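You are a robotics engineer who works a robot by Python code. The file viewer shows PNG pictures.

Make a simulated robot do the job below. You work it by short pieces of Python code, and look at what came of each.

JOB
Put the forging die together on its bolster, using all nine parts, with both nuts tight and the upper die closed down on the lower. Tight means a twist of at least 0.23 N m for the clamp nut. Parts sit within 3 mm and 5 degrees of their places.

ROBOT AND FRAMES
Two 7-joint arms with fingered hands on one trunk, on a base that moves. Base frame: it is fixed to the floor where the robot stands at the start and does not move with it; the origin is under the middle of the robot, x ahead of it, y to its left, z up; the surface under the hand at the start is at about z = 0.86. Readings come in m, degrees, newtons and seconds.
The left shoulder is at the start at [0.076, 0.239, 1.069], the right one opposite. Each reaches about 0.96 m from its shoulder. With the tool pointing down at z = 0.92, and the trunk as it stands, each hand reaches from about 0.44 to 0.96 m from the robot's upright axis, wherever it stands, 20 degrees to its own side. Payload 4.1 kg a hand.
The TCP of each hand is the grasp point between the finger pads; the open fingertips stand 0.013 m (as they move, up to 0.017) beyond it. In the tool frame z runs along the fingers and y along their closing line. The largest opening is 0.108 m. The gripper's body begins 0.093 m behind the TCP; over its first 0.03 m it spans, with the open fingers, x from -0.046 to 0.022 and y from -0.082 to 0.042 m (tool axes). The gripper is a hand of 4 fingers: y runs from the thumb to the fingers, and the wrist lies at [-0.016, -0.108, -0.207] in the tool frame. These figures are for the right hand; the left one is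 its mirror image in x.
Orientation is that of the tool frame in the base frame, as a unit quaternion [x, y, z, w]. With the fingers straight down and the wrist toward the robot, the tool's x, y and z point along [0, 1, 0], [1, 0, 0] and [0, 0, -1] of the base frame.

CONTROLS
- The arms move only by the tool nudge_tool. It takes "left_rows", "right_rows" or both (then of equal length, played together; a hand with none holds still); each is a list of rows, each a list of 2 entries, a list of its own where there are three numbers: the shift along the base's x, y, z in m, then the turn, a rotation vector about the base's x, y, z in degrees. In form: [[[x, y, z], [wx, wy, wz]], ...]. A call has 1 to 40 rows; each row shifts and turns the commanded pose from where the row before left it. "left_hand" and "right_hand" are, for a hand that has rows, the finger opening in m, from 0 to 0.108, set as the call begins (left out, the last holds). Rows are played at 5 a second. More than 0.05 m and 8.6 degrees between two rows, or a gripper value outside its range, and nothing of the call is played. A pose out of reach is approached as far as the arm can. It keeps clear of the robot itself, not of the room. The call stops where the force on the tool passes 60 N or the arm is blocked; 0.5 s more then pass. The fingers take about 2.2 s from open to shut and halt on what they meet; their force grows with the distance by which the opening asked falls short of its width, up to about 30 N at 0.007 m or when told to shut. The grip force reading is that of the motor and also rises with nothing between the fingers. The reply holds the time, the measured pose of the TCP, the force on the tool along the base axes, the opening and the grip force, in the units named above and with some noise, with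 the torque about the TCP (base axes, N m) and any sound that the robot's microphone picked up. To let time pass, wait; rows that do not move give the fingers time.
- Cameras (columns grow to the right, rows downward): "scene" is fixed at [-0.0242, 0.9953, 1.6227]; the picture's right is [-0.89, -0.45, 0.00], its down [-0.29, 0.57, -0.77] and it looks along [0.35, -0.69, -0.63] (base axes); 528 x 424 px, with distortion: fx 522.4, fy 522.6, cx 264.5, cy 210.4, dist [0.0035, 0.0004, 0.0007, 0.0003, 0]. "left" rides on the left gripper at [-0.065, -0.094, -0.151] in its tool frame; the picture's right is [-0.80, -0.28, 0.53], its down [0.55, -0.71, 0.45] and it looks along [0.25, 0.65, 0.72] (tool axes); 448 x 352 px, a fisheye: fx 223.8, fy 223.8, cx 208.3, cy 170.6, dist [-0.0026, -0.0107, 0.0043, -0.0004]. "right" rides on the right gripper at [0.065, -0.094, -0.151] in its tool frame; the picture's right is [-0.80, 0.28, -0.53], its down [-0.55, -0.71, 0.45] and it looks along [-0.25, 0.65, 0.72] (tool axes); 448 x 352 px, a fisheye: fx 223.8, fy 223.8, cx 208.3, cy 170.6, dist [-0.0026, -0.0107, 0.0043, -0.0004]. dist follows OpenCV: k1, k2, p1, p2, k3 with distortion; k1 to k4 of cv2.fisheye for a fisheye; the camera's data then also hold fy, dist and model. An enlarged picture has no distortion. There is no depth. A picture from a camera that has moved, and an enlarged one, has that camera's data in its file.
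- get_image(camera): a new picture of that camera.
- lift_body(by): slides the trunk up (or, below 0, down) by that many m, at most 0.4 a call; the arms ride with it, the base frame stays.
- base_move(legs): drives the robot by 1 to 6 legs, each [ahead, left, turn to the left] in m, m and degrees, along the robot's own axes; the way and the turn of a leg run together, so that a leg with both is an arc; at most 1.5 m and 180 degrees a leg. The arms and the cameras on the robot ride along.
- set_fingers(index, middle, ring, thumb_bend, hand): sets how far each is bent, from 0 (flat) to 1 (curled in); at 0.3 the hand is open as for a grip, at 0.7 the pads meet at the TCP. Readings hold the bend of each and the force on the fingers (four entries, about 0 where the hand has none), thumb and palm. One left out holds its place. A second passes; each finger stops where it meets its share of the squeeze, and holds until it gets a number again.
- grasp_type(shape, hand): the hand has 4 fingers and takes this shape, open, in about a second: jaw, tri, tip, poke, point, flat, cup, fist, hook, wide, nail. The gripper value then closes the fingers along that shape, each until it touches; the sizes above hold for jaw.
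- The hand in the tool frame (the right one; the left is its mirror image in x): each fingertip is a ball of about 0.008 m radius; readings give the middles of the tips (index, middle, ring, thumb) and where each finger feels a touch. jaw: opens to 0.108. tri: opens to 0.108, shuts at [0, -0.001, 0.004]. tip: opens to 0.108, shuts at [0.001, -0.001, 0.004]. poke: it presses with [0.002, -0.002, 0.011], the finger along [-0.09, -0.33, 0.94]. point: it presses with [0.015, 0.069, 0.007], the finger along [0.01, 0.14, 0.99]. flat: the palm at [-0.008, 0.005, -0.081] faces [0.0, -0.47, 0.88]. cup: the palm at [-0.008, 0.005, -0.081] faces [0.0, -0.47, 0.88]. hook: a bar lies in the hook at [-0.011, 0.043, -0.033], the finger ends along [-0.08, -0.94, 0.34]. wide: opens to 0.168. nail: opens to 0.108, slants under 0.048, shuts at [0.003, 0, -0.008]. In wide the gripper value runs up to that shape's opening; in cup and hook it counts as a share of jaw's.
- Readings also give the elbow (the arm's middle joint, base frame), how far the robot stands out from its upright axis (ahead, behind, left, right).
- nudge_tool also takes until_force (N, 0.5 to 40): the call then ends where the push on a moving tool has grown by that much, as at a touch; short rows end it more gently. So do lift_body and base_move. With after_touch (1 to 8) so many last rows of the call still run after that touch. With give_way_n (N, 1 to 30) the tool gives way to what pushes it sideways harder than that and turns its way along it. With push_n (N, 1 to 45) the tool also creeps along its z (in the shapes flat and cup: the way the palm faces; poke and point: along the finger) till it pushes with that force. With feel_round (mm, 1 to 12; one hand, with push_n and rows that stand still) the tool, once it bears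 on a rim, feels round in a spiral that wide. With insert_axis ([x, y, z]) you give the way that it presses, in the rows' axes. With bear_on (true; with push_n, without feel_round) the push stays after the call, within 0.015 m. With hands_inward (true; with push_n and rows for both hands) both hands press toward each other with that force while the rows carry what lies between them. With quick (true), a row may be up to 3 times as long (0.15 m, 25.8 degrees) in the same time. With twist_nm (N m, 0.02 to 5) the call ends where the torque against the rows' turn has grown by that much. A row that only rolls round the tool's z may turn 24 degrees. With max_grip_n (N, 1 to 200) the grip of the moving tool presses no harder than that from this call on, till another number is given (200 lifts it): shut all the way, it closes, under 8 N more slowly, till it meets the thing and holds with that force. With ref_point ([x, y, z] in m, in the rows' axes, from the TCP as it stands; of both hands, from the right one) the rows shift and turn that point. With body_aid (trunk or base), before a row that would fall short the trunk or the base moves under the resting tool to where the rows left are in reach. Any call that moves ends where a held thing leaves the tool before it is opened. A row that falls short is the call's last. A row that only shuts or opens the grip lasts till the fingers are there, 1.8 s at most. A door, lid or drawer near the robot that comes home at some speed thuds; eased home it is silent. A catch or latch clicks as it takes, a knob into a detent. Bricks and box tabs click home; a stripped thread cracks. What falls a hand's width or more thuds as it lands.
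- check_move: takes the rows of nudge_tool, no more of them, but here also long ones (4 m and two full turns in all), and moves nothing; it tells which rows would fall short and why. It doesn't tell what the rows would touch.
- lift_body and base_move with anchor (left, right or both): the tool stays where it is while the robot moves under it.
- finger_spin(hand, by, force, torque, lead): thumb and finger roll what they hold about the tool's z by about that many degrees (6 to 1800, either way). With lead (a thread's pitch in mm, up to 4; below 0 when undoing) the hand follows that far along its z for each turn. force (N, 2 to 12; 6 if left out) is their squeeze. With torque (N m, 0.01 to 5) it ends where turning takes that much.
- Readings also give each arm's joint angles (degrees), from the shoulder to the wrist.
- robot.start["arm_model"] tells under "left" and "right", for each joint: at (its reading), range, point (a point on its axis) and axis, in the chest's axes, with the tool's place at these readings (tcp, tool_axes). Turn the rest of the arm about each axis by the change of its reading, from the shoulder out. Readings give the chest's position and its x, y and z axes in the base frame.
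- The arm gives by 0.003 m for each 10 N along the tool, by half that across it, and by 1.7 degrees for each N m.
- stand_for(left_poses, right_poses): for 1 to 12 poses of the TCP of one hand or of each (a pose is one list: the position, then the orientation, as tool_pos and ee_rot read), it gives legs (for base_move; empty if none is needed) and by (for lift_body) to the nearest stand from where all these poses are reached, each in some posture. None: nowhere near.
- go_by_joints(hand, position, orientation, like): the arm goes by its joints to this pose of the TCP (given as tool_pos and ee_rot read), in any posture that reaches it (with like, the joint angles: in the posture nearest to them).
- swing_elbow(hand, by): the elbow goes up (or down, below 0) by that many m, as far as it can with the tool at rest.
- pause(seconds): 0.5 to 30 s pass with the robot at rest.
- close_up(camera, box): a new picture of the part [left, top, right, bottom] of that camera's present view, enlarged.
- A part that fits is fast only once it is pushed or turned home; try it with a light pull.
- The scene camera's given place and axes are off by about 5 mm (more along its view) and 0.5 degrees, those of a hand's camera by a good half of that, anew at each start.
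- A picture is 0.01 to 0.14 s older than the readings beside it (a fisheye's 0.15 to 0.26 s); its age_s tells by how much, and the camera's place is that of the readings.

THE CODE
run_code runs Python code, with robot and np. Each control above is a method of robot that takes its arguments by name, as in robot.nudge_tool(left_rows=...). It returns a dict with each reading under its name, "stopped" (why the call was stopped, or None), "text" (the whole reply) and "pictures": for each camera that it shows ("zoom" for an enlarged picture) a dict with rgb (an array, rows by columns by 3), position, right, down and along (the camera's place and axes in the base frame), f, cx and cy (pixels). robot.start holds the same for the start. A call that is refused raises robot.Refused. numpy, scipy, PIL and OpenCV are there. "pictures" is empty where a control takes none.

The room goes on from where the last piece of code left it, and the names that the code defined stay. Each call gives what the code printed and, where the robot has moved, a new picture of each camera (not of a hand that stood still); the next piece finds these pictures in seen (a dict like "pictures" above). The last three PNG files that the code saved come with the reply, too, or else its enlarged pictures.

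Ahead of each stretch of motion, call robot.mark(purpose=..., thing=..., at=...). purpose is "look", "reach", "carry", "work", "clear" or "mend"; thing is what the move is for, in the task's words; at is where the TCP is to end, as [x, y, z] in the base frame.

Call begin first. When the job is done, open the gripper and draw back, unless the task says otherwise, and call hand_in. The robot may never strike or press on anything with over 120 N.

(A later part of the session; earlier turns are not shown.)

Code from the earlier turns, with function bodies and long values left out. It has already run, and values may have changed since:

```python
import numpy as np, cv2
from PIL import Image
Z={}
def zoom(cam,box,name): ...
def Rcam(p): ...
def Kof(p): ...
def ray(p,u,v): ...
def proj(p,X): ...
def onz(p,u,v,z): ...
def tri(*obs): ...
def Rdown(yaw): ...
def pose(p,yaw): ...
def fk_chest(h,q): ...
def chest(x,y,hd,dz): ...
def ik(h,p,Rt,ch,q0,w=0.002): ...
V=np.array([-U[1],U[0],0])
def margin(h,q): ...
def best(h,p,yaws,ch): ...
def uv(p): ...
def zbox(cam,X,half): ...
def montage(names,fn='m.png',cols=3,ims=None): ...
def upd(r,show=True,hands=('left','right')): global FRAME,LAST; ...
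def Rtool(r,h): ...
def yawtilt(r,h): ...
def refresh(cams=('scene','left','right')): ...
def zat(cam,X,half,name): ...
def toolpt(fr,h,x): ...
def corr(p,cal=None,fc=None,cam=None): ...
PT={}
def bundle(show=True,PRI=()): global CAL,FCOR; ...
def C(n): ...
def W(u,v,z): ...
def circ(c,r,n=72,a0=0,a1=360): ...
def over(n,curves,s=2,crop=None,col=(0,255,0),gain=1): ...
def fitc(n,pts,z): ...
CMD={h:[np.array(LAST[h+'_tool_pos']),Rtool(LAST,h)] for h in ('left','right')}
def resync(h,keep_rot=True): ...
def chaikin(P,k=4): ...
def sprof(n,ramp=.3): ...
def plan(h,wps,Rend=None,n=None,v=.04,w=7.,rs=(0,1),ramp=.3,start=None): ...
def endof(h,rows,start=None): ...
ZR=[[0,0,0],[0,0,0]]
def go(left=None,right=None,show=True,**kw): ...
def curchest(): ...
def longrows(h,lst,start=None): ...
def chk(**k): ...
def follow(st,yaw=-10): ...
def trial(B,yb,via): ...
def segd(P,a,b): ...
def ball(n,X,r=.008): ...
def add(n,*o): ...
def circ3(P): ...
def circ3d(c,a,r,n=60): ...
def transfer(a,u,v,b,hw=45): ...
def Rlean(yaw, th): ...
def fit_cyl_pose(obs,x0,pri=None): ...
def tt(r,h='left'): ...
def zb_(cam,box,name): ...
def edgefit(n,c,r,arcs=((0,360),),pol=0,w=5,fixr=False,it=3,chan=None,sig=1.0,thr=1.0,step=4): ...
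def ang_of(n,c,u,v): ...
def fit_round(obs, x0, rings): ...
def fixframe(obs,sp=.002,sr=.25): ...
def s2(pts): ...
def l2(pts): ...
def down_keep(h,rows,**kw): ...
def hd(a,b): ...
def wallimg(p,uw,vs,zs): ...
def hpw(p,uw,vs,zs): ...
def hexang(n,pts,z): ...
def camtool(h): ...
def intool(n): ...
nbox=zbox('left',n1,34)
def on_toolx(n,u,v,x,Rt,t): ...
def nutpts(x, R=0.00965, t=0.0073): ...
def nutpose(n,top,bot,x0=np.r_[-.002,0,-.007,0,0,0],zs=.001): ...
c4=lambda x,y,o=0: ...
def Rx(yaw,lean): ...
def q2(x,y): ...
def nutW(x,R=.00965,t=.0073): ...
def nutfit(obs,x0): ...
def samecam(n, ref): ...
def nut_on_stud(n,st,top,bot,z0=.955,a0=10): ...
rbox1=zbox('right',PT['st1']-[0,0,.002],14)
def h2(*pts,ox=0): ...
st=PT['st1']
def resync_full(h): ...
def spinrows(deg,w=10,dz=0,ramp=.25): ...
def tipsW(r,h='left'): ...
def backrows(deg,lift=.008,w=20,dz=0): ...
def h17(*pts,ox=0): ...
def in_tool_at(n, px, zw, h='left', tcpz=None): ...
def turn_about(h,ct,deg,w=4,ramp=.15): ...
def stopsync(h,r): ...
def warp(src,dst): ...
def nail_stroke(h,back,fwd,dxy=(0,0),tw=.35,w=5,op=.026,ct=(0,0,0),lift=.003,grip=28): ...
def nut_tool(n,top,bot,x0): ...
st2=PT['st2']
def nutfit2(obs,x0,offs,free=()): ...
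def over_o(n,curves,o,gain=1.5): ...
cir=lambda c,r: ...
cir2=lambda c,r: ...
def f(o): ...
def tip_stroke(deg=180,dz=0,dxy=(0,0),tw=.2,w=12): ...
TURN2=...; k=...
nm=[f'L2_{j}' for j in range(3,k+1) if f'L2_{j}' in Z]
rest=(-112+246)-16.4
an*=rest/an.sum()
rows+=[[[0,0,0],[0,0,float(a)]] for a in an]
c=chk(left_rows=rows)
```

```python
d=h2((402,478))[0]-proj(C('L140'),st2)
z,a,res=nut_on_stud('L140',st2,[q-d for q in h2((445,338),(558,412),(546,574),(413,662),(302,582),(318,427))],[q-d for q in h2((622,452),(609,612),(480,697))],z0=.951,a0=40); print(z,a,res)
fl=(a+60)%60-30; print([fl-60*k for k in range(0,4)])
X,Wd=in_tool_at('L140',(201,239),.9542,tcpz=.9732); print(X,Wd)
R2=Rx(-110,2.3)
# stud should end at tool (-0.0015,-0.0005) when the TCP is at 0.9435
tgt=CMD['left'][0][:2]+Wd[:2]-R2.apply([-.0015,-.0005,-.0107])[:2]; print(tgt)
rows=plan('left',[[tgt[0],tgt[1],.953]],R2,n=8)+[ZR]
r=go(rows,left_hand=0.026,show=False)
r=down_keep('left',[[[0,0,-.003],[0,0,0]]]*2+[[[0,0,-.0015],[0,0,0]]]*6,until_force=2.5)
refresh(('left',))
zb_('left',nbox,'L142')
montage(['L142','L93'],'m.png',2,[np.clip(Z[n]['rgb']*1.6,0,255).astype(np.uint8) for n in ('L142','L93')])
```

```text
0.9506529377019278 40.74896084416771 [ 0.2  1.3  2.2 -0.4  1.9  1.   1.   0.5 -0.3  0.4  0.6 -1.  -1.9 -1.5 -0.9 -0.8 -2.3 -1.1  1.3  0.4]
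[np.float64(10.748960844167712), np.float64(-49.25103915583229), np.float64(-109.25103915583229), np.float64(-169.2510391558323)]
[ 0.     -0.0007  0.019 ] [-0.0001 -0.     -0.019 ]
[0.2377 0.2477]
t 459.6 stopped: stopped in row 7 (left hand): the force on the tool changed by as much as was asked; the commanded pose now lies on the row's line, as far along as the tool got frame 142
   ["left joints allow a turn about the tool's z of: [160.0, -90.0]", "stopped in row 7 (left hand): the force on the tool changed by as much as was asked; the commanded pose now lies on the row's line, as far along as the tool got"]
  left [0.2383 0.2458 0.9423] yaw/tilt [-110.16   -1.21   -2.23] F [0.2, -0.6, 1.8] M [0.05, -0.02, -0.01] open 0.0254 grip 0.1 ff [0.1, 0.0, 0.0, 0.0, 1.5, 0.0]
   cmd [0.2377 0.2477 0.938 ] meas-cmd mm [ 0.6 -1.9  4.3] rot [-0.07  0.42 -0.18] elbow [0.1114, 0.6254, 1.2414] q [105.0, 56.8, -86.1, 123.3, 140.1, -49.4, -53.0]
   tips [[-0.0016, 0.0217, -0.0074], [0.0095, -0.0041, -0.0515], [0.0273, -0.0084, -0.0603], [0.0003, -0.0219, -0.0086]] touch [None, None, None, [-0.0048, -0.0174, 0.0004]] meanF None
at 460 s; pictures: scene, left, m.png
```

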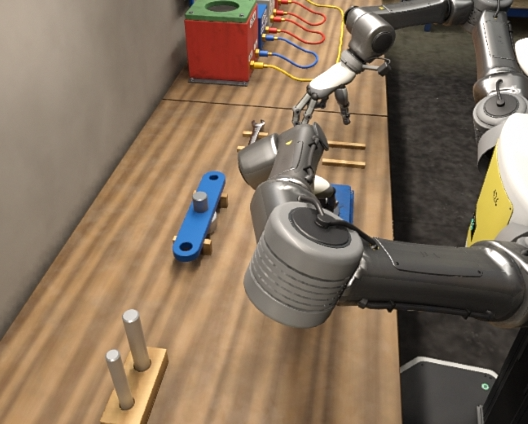

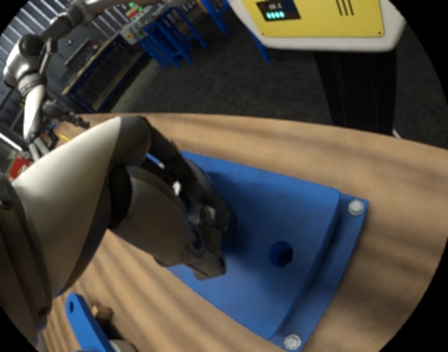

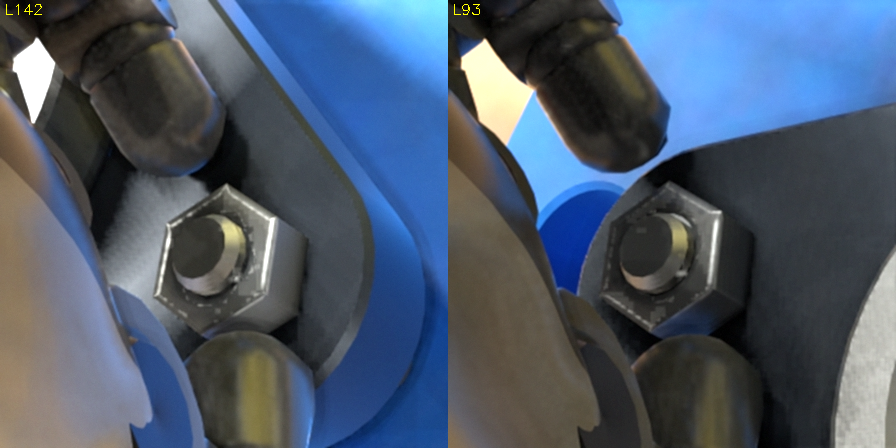

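```python
robot.mark(purpose='work',thing='second clamp nut',at=[0.237,0.2475,0.943])
xy=CMD['left'][0][:2].copy()
r=go([ZR]*3,left_hand=0.0,max_grip_n=28,push_n=3.5); CMD['left'][0][:2]=xy; tt(r)
if .008<r['left_opening']<.02:
    r=go(turn_about('left',[-.001,0,0],-100,w=6),twist_nm=0.35); stopsync('left',r); tt(r)
refresh()
zb_('left',nbox,'L144'); zb_('right',rbox1,'R144'); zat('scene',st2-[0,0,.012],14,'S144')
montage(['L144','R144','S144'],'m.png',3,[np.clip(Z[n]['rgb']*1.5,0,255).astype(np.uint8) for n in ('L144','R144','S144')])
```

```text
t 461.7 stopped: None frame 143
   ["left joints allow a turn about the tool's z of: [160.0, -90.0]"]
  left [0.239  0.2454 0.9425] yaw/tilt [-110.16   -1.17   -2.  ] F [0.2, 1.5, 4.4] M [0.03, -0.01, 0.03] open 0.0118 grip 28.1 ff [25.0, 0.0, 0.0, 0.1, 26.4, 0.1]
   cmd [0.2377 0.2477 0.9423] meas-cmd mm [ 1.3 -2.3  0.2] rot [ 0.15  0.38 -0.18] elbow [0.1114, 0.6254, 1.2414] q [104.9, 56.7, -86.1, 123.3, 139.9, -49.4, -52.9]
   tips [[-0.0035, 0.0115, -0.0079], [0.0091, -0.0028, -0.0631], [0.0273, -0.0053, -0.0701], [-0.0007, -0.0154, -0.0093]] touch [[-0.0009, 0.0082, -0.0056], None, None, [0.0018, -0.0091, -0.0032]] meanF [0.58, 0.38, 4.21]
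t 466.8 stopped: None frame 144
   ["left joints allow a turn about the tool's z of: [60.0, -190.0]"]
  left [0.2348 0.2436 0.9459] yaw/tilt [149.76  -1.91   1.94] F [-3.4, -7.4, 6.9] M [0.02, -0.02, 0.24] open 0.0109 grip 27.6 ff [28.3, 0.0, 0.0, 0.0, 25.2, 0.1]
   cmd [0.2362 0.2472 0.9425] meas-cmd mm [-1.4 -3.6  3.4] rot [ 0.78 -0.08 -0.27] elbow [0.2067, 0.4821, 1.2186] q [106.0, 31.0, -79.0, 107.5, 139.2, -105.6, -124.0]
   tips [[-0.0019, 0.013, -0.0063], [0.008, -0.0017, -0.0631], [0.0274, -0.0048, -0.0711], [-0.0009, -0.0142, -0.0087]] touch [[-0.0053, 0.0103, -0.0018], None, None, [-0.0049, -0.0092, -0.0004]] meanF None
at 467 s; pictures: scene, left, m.png
```

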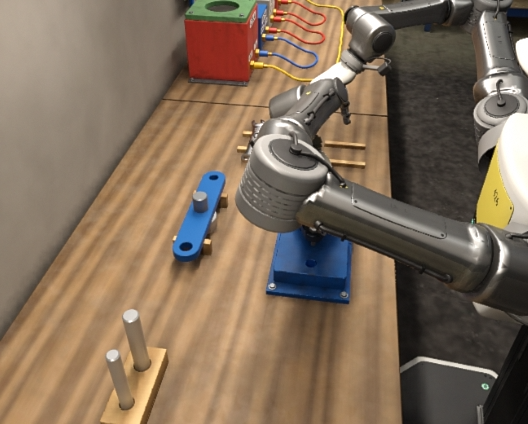

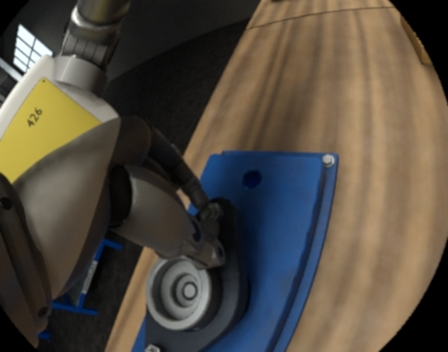

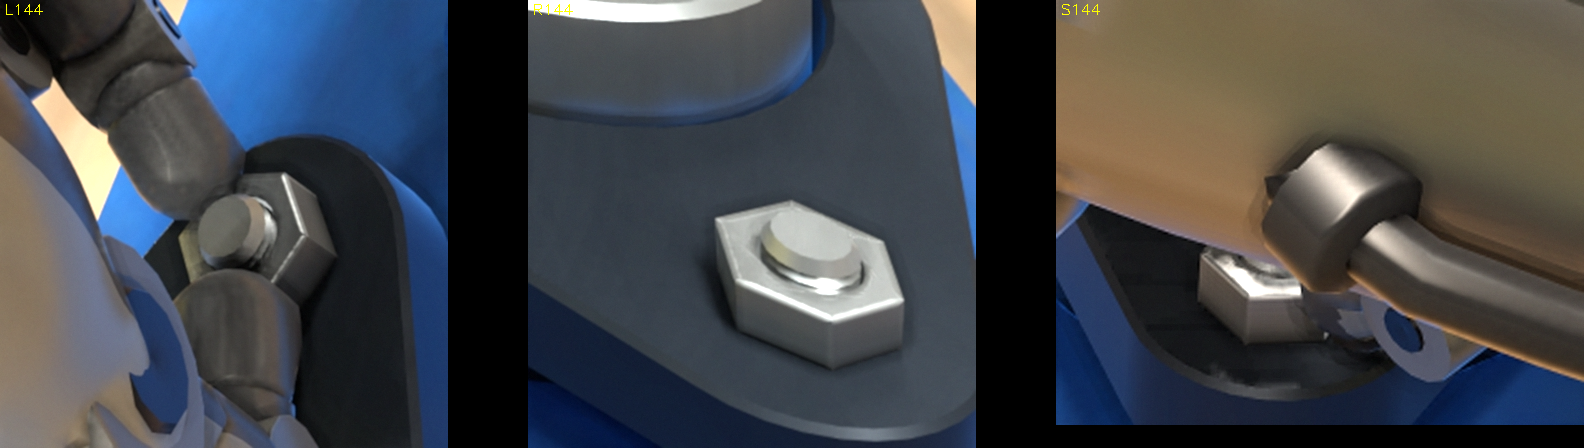

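```python
Image.fromarray(over('L144',[],gain=2)).save('a.png')
for tz in (.9445,.946): print(in_tool_at('L144',(222,233),.9542,tcpz=tz))
print('ref L142',in_tool_at('L142',(199,249),.9542,tcpz=.943), 'ref L98',in_tool_at('L98',(203,237),.9542,tcpz=.943))
samecam('R103','R74nut'); samecam('R144','R74nut')
montage(['R103','R144'],'m.png',2,[over(n,[],gain=1.5) for n in ('R103','R144')])
```

```text
(array([-0.0044, -0.    , -0.0097]), array([0.0025, 0.0034, 0.0097]))
(array([-0.0037,  0.0009, -0.0081]), array([0.0013, 0.0034, 0.0082]))
ref L142 (array([-0.0015, -0.0012, -0.0113]), array([-0.0007,  0.0021,  0.0112])) ref L98 (array([-0.0024, -0.    , -0.0112]), array([0.0018, 0.0015, 0.0112]))
at 467 s; pictures: a.png, m.png
```

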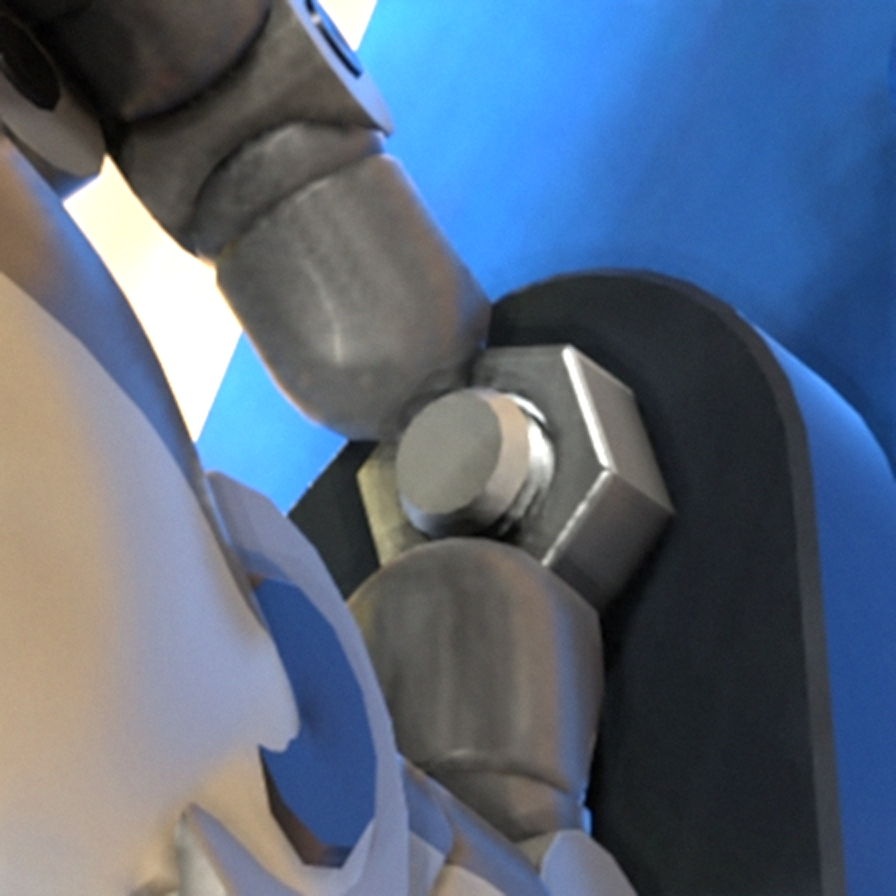

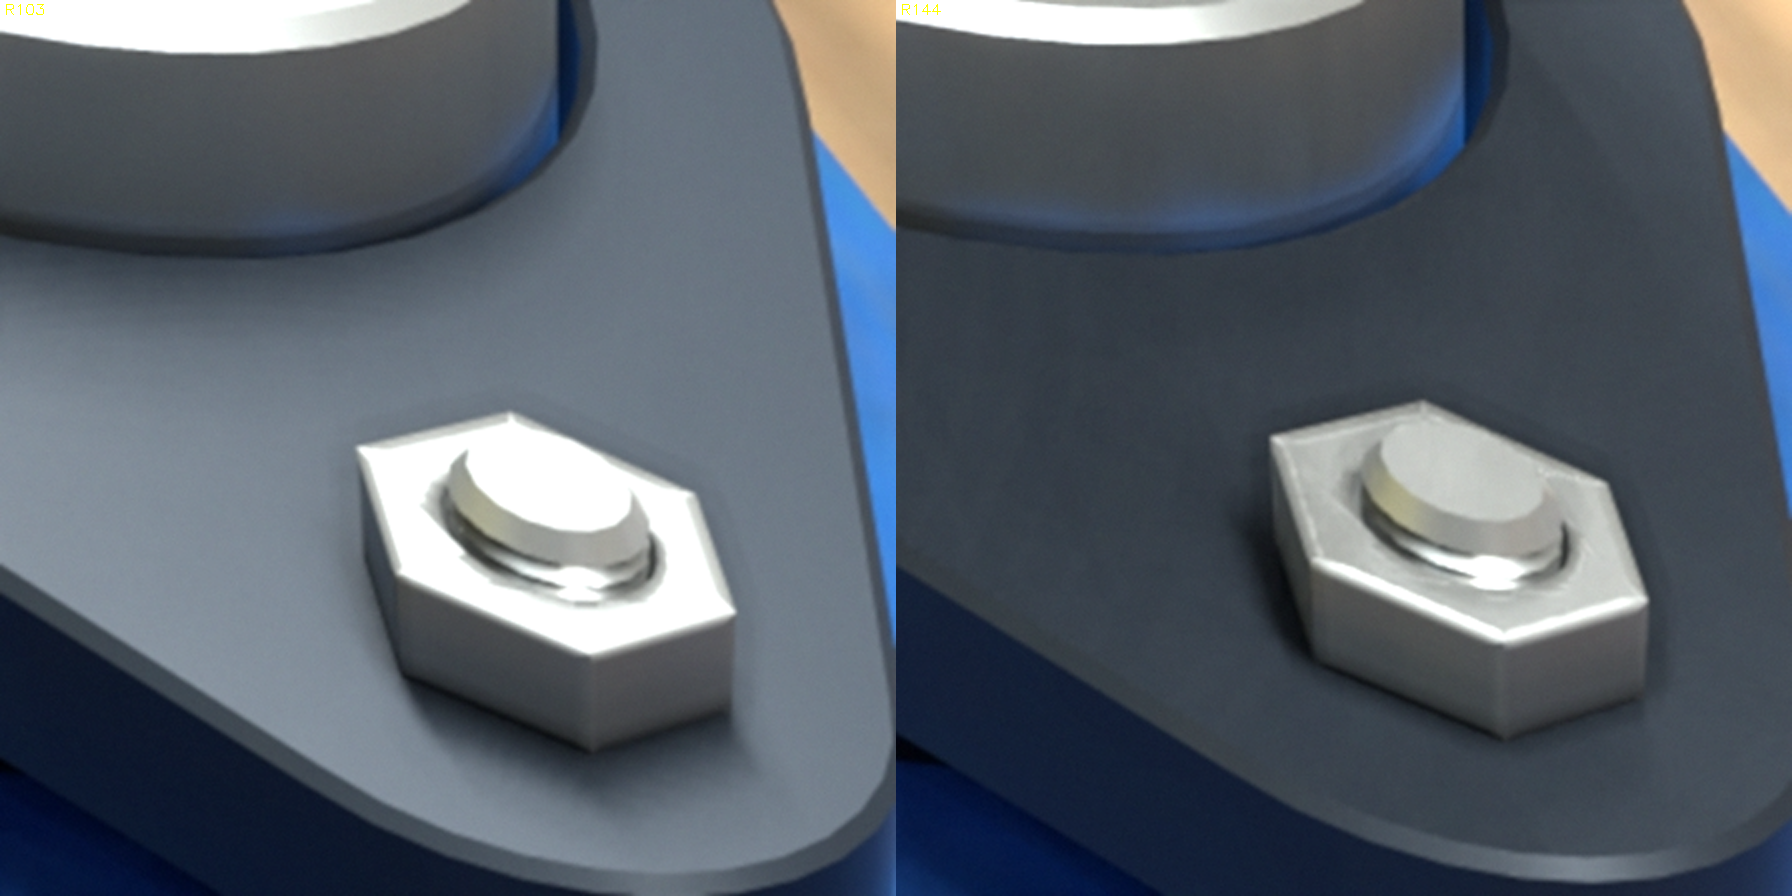

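```python
d=h2((448,453))[0]-proj(C('L144'),st2)
z,a,res=nut_on_stud('L144',st2,[q-d for q in h2((567,346),(610,470),(357,472))],[q-d for q in h2((675,513),(632,390),(598,610))],z0=.950,a0=30); print(z,a,res)
fl=(a+60)%60-30; print([fl-60*k for k in range(0,5)])
print(in_tool_at('L144',(224,226.5),.9542,tcpz=.945),CMD['left'][0])
print(nut_on_stud('R144',st,h2((1270,437),(1423,400),(1607,481),(1648,598),(1505,640),(1313,562),ox=896),h2((1505,739),(1645,697),(1313,660),ox=896),z0=.95,a0=25))
```

```text
0.9502026462422941 29.261470614566974 [ 1.4 -0.2  2.9  0.2  1.   1.5 -1.4 -1.  -3.2 -0.8 -6.1 15.1 -0.   2.1]
[np.float64(-0.7385293854330257), np.float64(-60.738529385433026), np.float64(-120.73852938543303), np.float64(-180.73852938543303), np.float64(-240.73852938543303)]
(array([-0.0046,  0.001 , -0.0091]), array([0.0018, 0.0042, 0.0092])) [0.2362 0.2472 0.9425]
(np.float64(0.9513888253006083), np.float64(30.206397397921876), array([ 0.7,  0.5, -0.6,  1. , -1.3,  1. , -0.8,  0.9,  0. ,  0.9, -0.4, -0.5, -0.4, -2. , -1.4, -2.9,  1.8, -0.9,  6.8, -0.8]))
at 467 s; pictures: none, as the robot has not moved
```

```python
p,R=CMD['left']; tgt=np.array([.2377,.2478,.9425])
rows=spinrows(92,w=8.4,ramp=.2); n=len(rows); s=np.linspace(0,1,n+1); zz=.003*np.sin(np.clip(np.minimum(s,1-s)/.25,0,1)*np.pi/2)
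for r_,dz,e in zip(rows,np.diff(zz),np.diff(s)): r_[0]=[float((tgt[0]-p[0])*e),float((tgt[1]-p[1])*e),float(dz)]
r=go([ZR]+rows+[ZR],left_hand=.026); tt(r)
zb_('left',nbox,'L145')
xy=CMD['left'][0][:2].copy()
r=go([ZR]*4,left_hand=0.0,max_grip_n=200,push_n=13); CMD['left'][0][:2]=xy; tt(r)
zb_('left',nbox,'L146')
montage(['L145','L146'],'m.png',2,[over(n,[],gain=1.8) for n in ('L145','L146')])
```

```text
t 471.8 stopped: None frame 145
   ["left joints allow a turn about the tool's z of: [160.0, -100.0]"]
  left [0.2375 0.2452 0.9418] yaw/tilt [-118.26   -1.56   -1.97] F [0.4, -0.3, 0.5] M [0.05, 0.02, 0.0] open 0.0269 grip 0.0 ff [0.0, 0.0, 0.1, 0.1, 1.6, 0.0]
   cmd [0.2377 0.2478 0.9425] meas-cmd mm [-0.2 -2.6 -0.7] rot [ 0.05  0.47 -0.28] elbow [0.1213, 0.6078, 1.249] q [107.0, 54.2, -88.0, 119.4, 145.8, -54.2, -63.6]
   tips [[-0.0023, 0.021, -0.0076], [0.0095, -0.0037, -0.0508], [0.027, -0.0074, -0.0595], [0.0006, -0.0212, -0.0089]] touch [None, None, None, [-0.005, -0.0172, -0.0002]] meanF None
t 474.1 stopped: None frame 146
   ["left joints allow a turn about the tool's z of: [160.0, -100.0]"]
  left [0.237  0.2445 0.9408] yaw/tilt [-118.12   -1.28   -1.81] F [1.5, -0.1, 13.8] M [0.15, 0.03, 0.13] open 0.0159 grip 30.1 ff [31.1, 0.0, 0.0, 0.0, 32.7, 0.0]
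   cmd [0.2377 0.2478 0.9425] meas-cmd mm [-0.7 -3.3 -1.7] rot [ 0.22  0.2  -0.13] elbow [0.1198, 0.6096, 1.2463] q [106.8, 54.1, -88.0, 119.5, 145.3, -53.7, -63.3]
   tips [[-0.0029, 0.0113, -0.0089], [0.0096, -0.0035, -0.0623], [0.0272, -0.0057, -0.0698], [-0.0008, -0.0166, -0.0099]] touch [[-0.0027, 0.0071, -0.0062], None, None, [0.0003, -0.0106, -0.0042]] meanF [0.43, -0.47, 12.19]
at 474 s; pictures: scene, left, m.png
```

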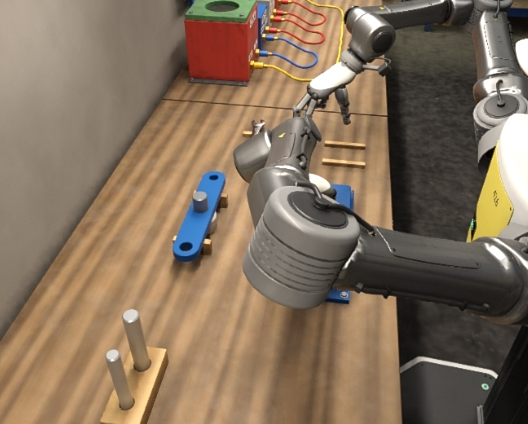

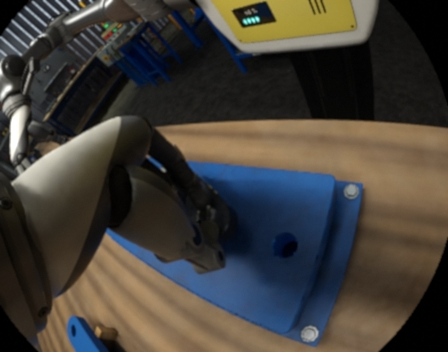

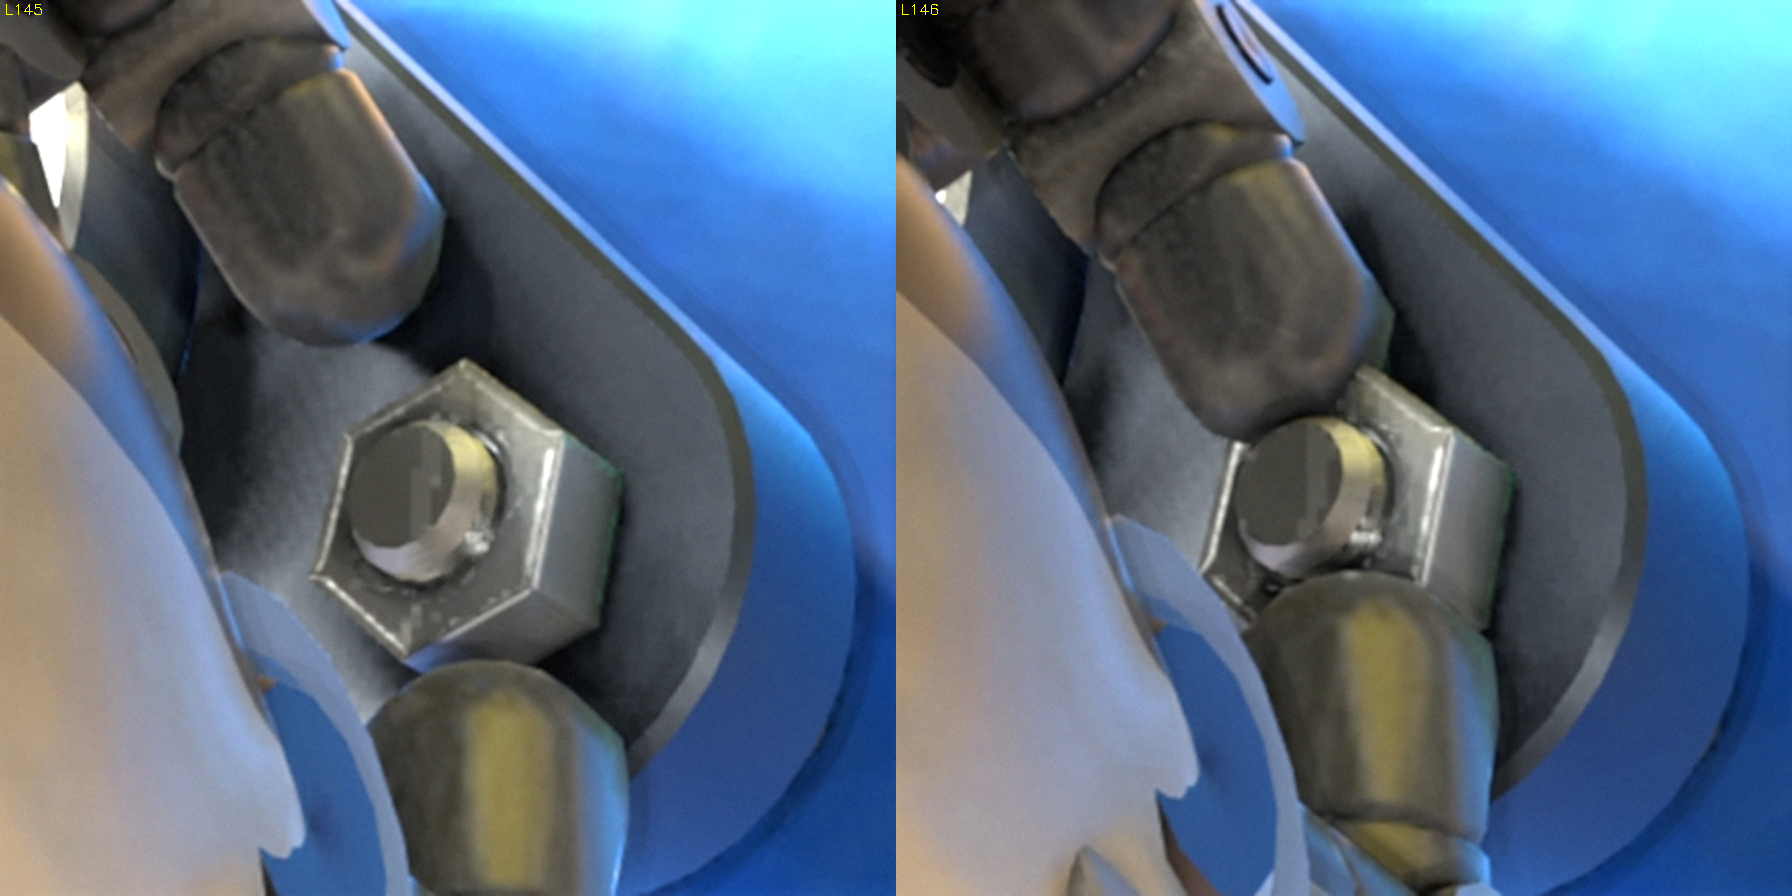

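```python
xy=CMD['left'][0][:2].copy()
rows=turn_about('left',[-.0015,-.001,0],-30,w=2.5,ramp=.1); print(len(rows))
r=go(rows,twist_nm=0.3,push_n=13); stopsync('left',r); tt(r)
refresh(('left',))
zb_('left',nbox,'L147')
montage(['L146','L147'],'m.png',2,[over(n,[],gain=1.8) for n in ('L146','L147')])
```

```text
13
t 478.4 stopped: None frame 147
   ["left joints allow a turn about the tool's z of: [130.0, -130.0]"]
  left [0.2376 0.2425 0.9399] yaw/tilt [-147.63   -2.49   -0.72] F [5.9, -7.7, 13.5] M [0.23, 0.04, 0.24] open 0.0152 grip 29.8 ff [38.8, 0.0, 0.1, 0.0, 36.2, 0.0]
   cmd [0.2368 0.2476 0.9408] meas-cmd mm [ 0.8 -5.1 -0.9] rot [0.51 0.55 0.34] elbow [0.1632, 0.5719, 1.214] q [101.8, 45.3, -80.0, 110.1, 146.4, -76.6, -83.0]
   tips [[-0.0033, 0.0128, -0.0097], [0.0098, -0.0018, -0.0628], [0.0271, -0.0045, -0.0707], [-0.0008, -0.0166, -0.0099]] touch [[-0.005, 0.0077, -0.0049], None, None, [-0.0056, -0.0113, -0.0026]] meanF None
at 478 s; pictures: scene, left, m.png
```

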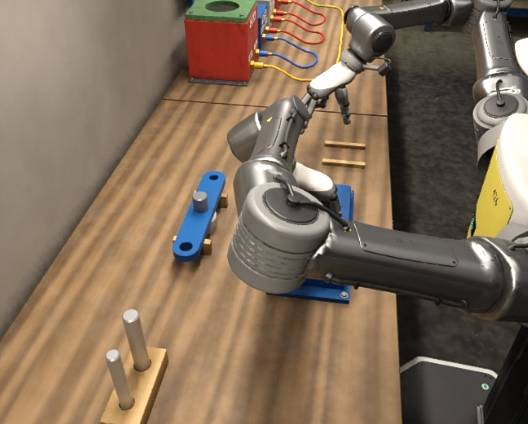

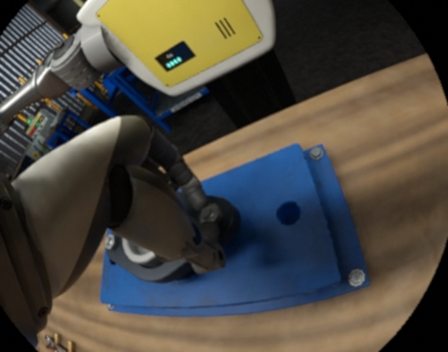

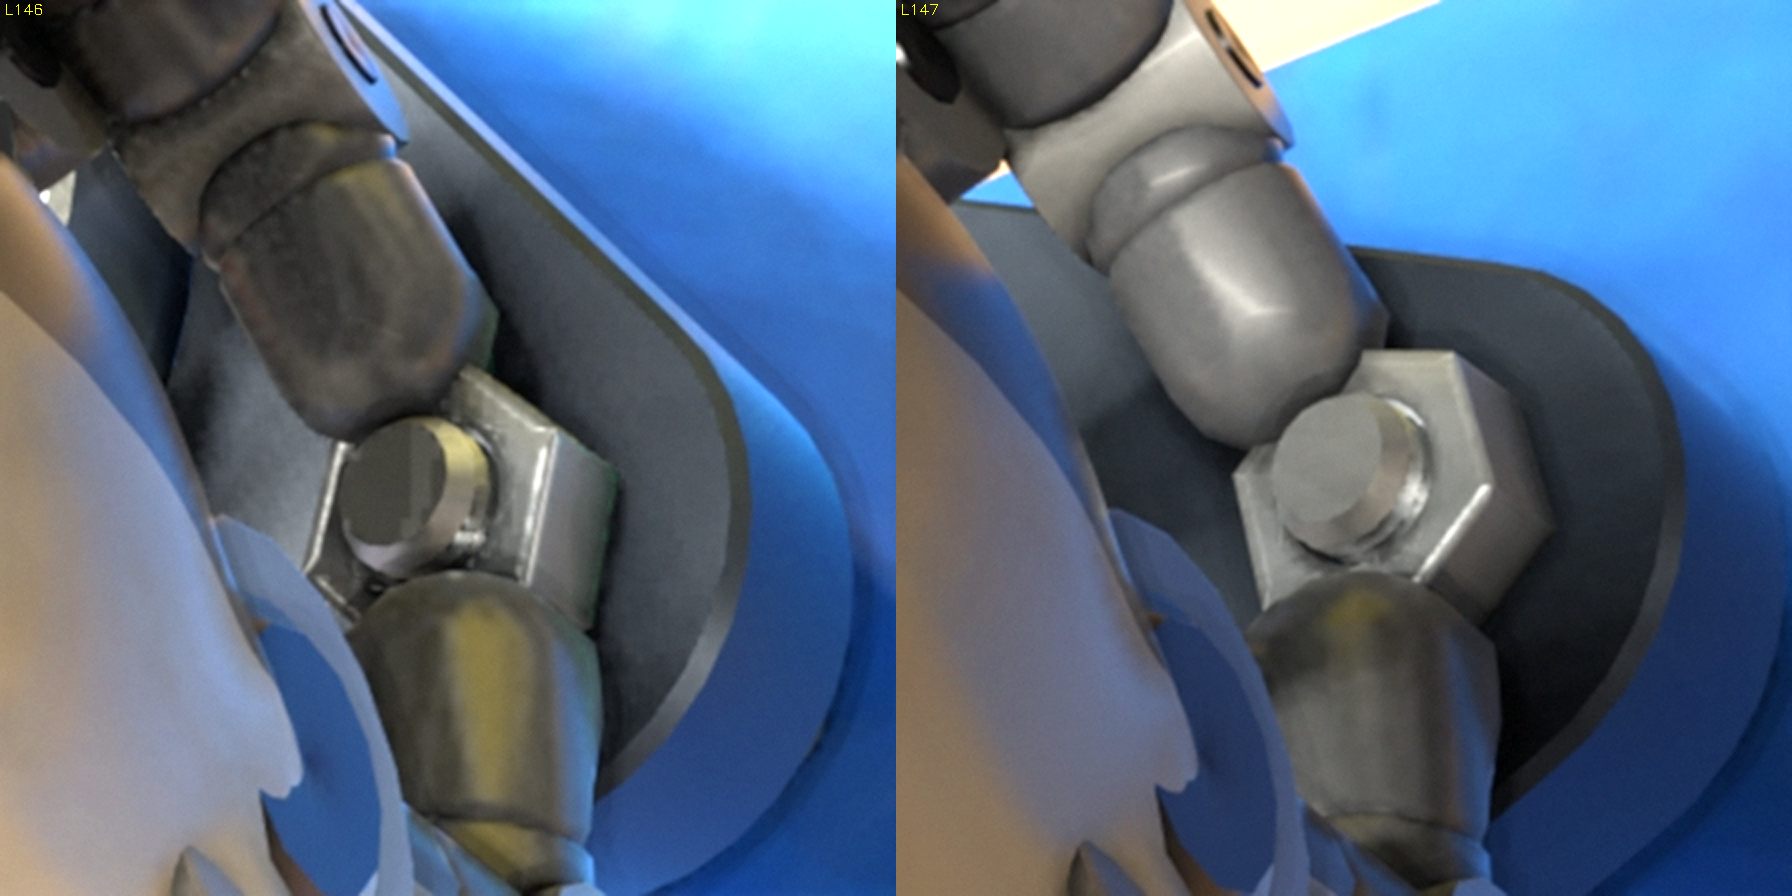

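```python
refresh()
wr=PT['wr']; wc=wr-.095*np.r_[V[:2],0]
zat('scene',wc,32,'Sw'); zat('right',wc,50,'Rw')
Image.fromarray(over('Sw',[],gain=1.1)).save('a.png'); Image.fromarray(over('Rw',[],gain=1.2)).save('b.png')
print([(n,Z[n]['cam'],Z[n]['frame']) for n in Z if 'w' in n.lower()])
```

```text
[('R0wr', 'right', 0), ('R1wr', 'right', 1), ('S1wr', 'scene', 1), ('R2wr', 'right', 2), ('L7wr', 'left', 7), ('L8wr', 'left', 8), ('R49wr', 'right', 49), ('R89w', 'right', 89), ('L92w', 'left', 92), ('Sw', 'scene', 147), ('Rw', 'right', 147)]
at 478 s; pictures: a.png, b.png
```

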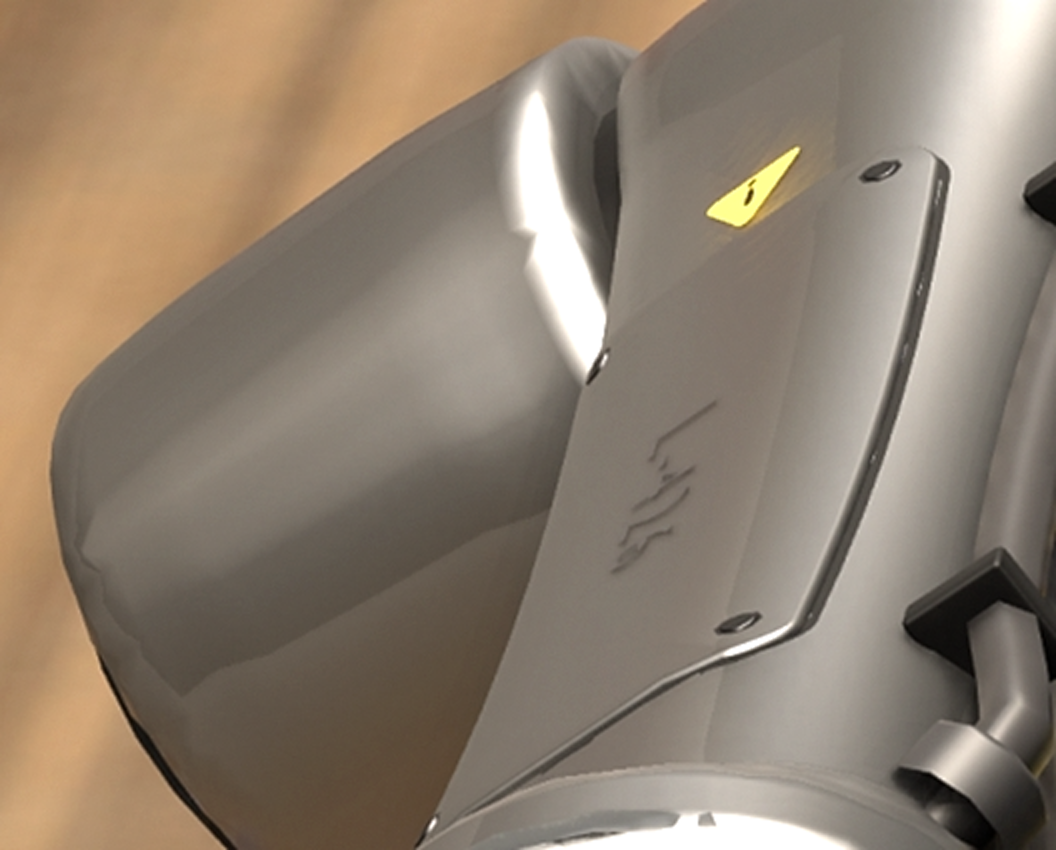

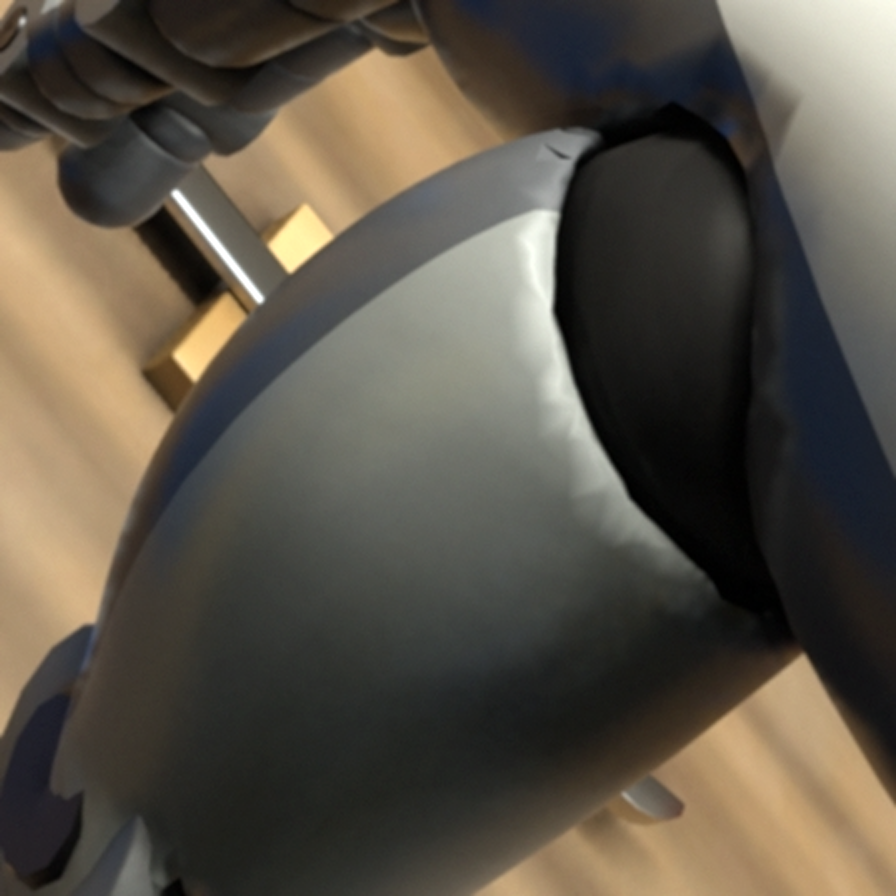

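```python
nm=['R0wr','R1wr','S1wr','R2wr','L7wr','L8wr','R49wr']
montage(nm[:4],'a.png',2,[cv2.resize(Z[n]['rgb'],None,fx=1.7,fy=1.7,interpolation=cv2.INTER_CUBIC) for n in nm[:4]])
montage(nm[4:],'b.png',3)
print([(n,C(n)['position'].round(3),Z[n]['f']) for n in nm])
```

```text
[('R0wr', array([0.581, 0.125, 1.279]), 671.8), ('R1wr', array([0.357, 0.383, 1.281]), 996.6), ('S1wr', array([-0.023,  0.986,  1.625]), 3126.7), ('R2wr', array([0.573, 0.129, 1.232]), 810.7), ('L7wr', array([0.254, 0.272, 1.187]), 1671.3), ('L8wr', array([0.252, 0.27 , 1.187]), 1671.3), ('R49wr', array([ 0.323, -0.033,  1.04 ]), 1671.3)]
at 478 s; pictures: a.png, b.png
```

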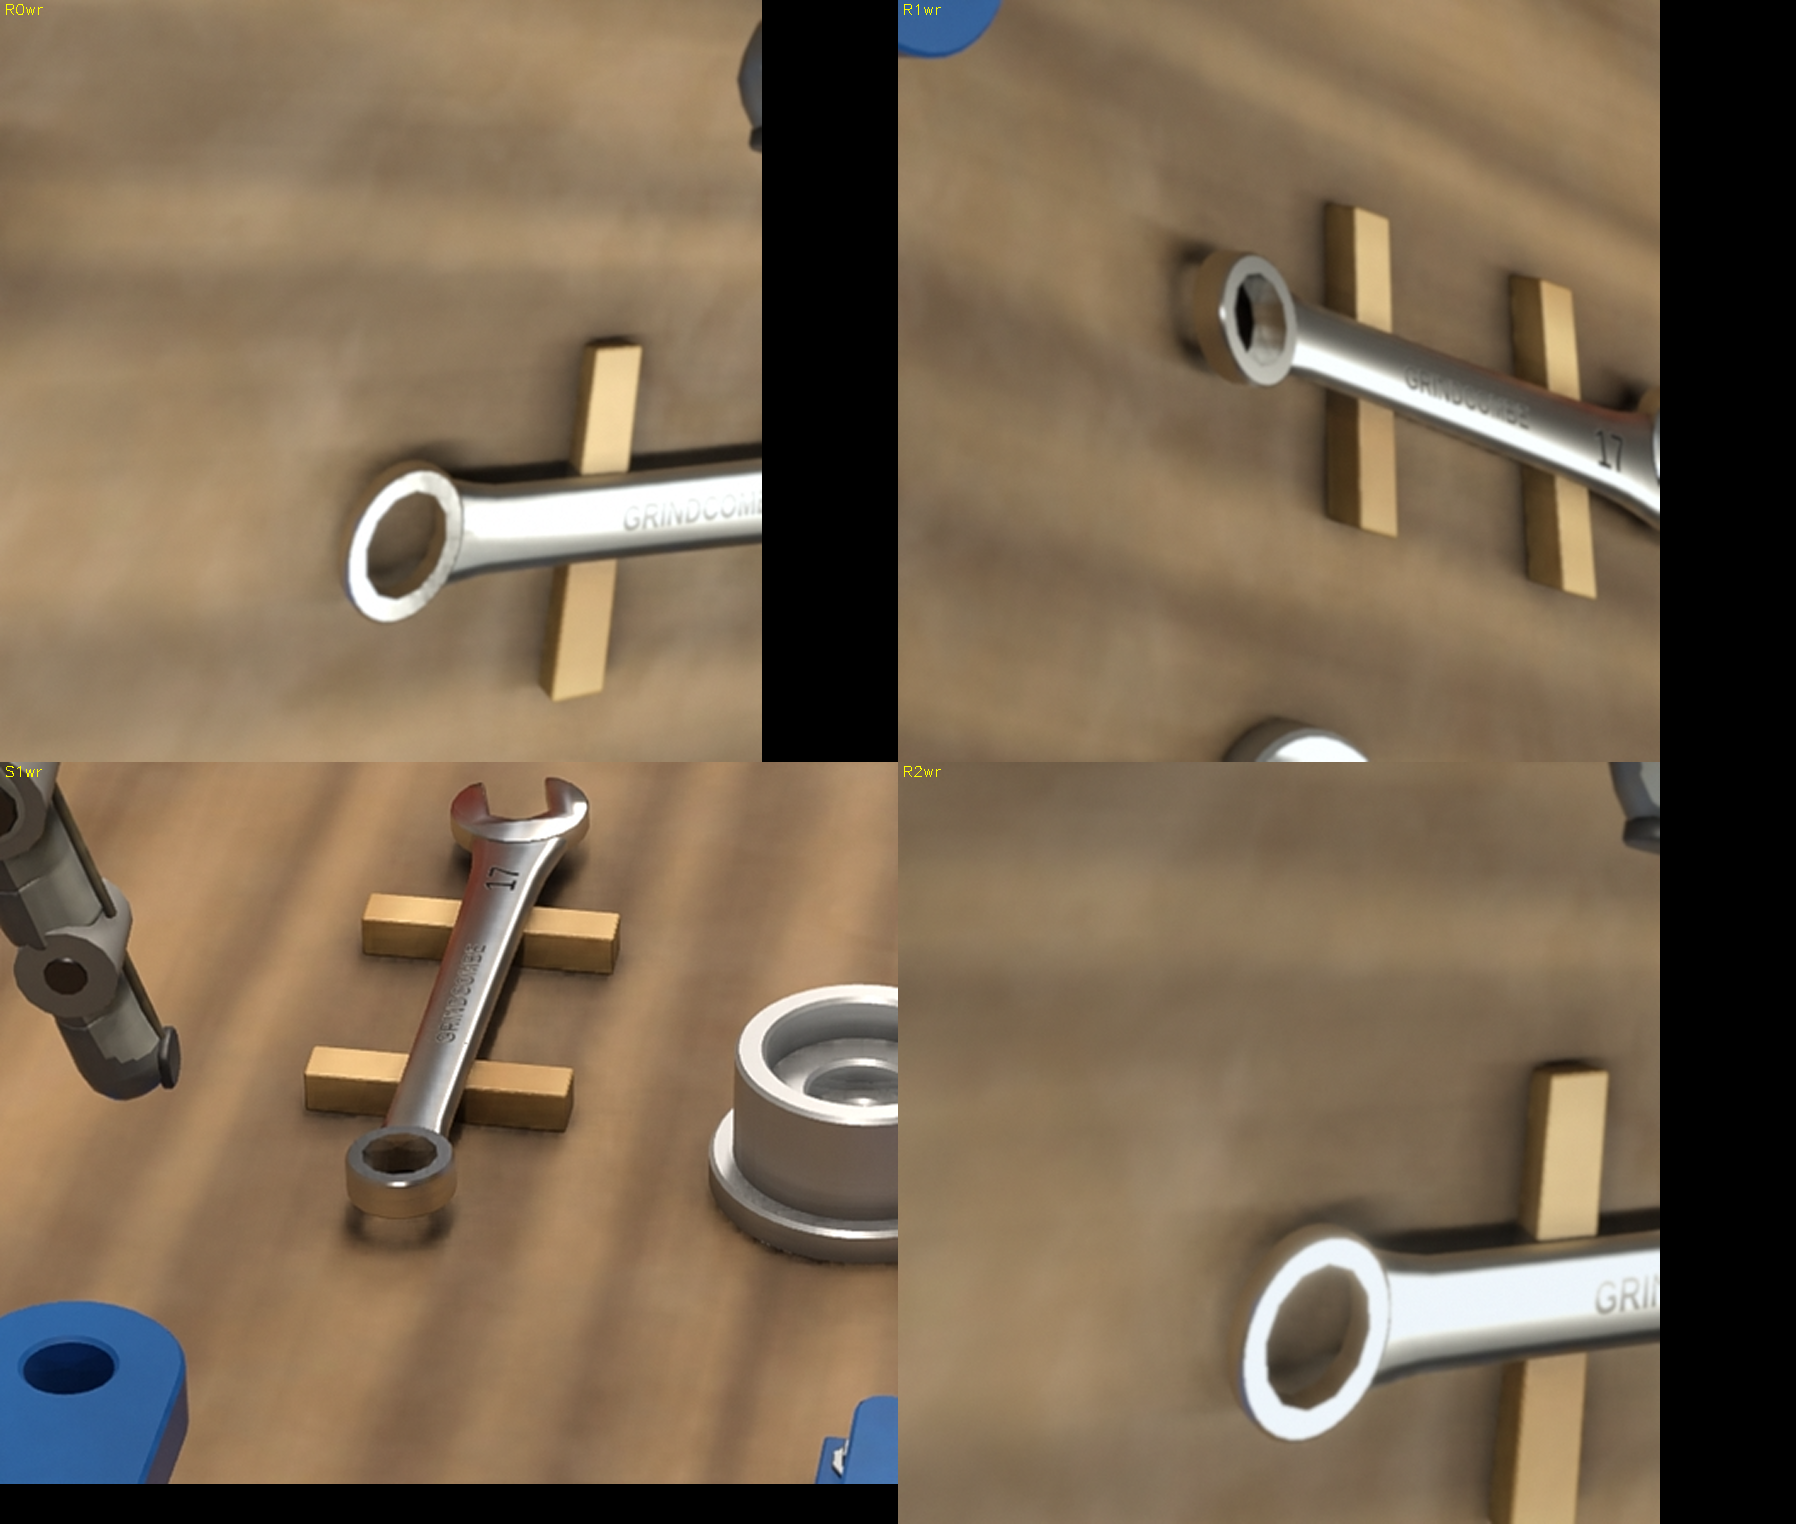

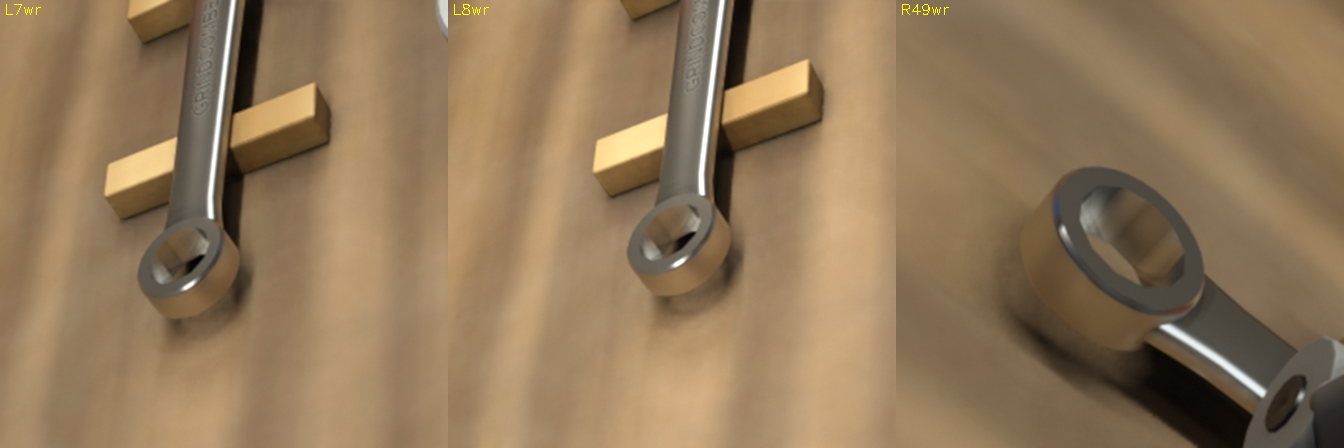

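```python
def q17(n,x,y,ox=0,oy=0): return np.array([(x-ox+.5)/1.7-.5,(y-oy+.5)/1.7-.5])
def tri2(obs):
    A=np.zeros((3,3)); b=np.zeros(3); R_=[]
    for n,px in obs:
        o,d=ray(C(n),*px); d=d/np.linalg.norm(d); M=np.eye(3)-np.outer(d,d); A+=M; b+=M@o; R_.append((o,d))
    X=np.linalg.solve(A,b); return X,[round(1000*np.linalg.norm(np.cross(X-o,d)),1) for o,d in R_]
S=lambda x,y:('S1wr',q17('S1wr',x,y,0,762)); R1=lambda x,y:('R1wr',q17('R1wr',x,y,898,0)); R0=lambda x,y:('R0wr',q17('R0wr',x,y)); R2_=lambda x,y:('R2wr',q17('R2wr',x,y,898,762))
for name,obs in {'ring top':[S(400,1155),R1(1260,320),R0(405,545),R2_(1317,1337)],
 'stick1 far-u +v top':[S(305,1075),R1(1357,207),R0(595,347),R2_(1547,1072)],'stick1 far-u -v top':[S(316,1047),R1(1389,218),R0(641,346),R2_(1607,1072)],
 'stick1 near +v top':[S(568,1095),R1(1364,527),R0(554,700)],'stick1 near -v top':[S(573,1068),R1(1397,537),R0(602,689)],
 'stick2 far +v':[S(363,918),R1(1540,280)],'stick2 far -v':[S(372,894),R1(1571,290)],'stick2 near +v':[S(614,939),R1(1566,590)],'stick2 near -v':[S(620,913),R1(1596,598)]}.items():
    X,e=tri2(obs); print(name,X.round(4),uv(X).round(4),e)
Image.fromarray(cv2.resize(Z['S1wr']['rgb'][0:300,160:390],None,fx=4,fy=4,interpolation=cv2.INTER_CUBIC)).save('a.png')
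montage(['L2_5','L91'],'b.png',2,[over(n,[circ(PT[k],r) if False else cir(PT[k],r) for r in (.0105,.0125,.0145)],gain=1.2) for n,k in (('L2_5','h1'),('L91','h2'))])
```

```text
ring top [ 0.528  -0.0087  0.8804] [ 0.5007 -0.1679  0.8804] [np.float64(0.5), np.float64(0.1), np.float64(0.3), np.float64(0.3)]
stick1 far-u +v top [ 0.5752 -0.0422  0.8718] [ 0.5356 -0.2141  0.8718] [np.float64(0.2), np.float64(0.5), np.float64(0.4), np.float64(0.7)]
stick1 far-u -v top [ 0.5794 -0.0559  0.8715] [ 0.5354 -0.2285  0.8715] [np.float64(0.1), np.float64(0.4), np.float64(0.3), np.float64(0.4)]
stick1 near +v top [ 0.5095 -0.0653  0.8714] [ 0.4659 -0.2163  0.8714] [np.float64(0.1), np.float64(0.3), np.float64(0.3)]
stick1 near -v top [ 0.5137 -0.0773  0.8715] [ 0.4662 -0.229   0.8715] [np.float64(0.3), np.float64(0.4), np.float64(0.3)]
stick2 far +v [ 0.5954 -0.1114  0.877 ] [ 0.5338 -0.2862  0.877 ] [np.float64(0.1), np.float64(0.1)]
stick2 far -v [ 0.6022 -0.129   0.8735] [ 0.535  -0.305   0.8735] [np.float64(0.1), np.float64(0.1)]
stick2 near +v [ 0.5335 -0.1407  0.8715] [ 0.466  -0.2954  0.8715] [np.float64(0.0), np.float64(0.0)]
stick2 near -v [ 0.5366 -0.1502  0.8736] [ 0.4661 -0.3054  0.8736] [np.float64(0.3), np.float64(0.3)]
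at 478 s; pictures: a.png, b.png
```

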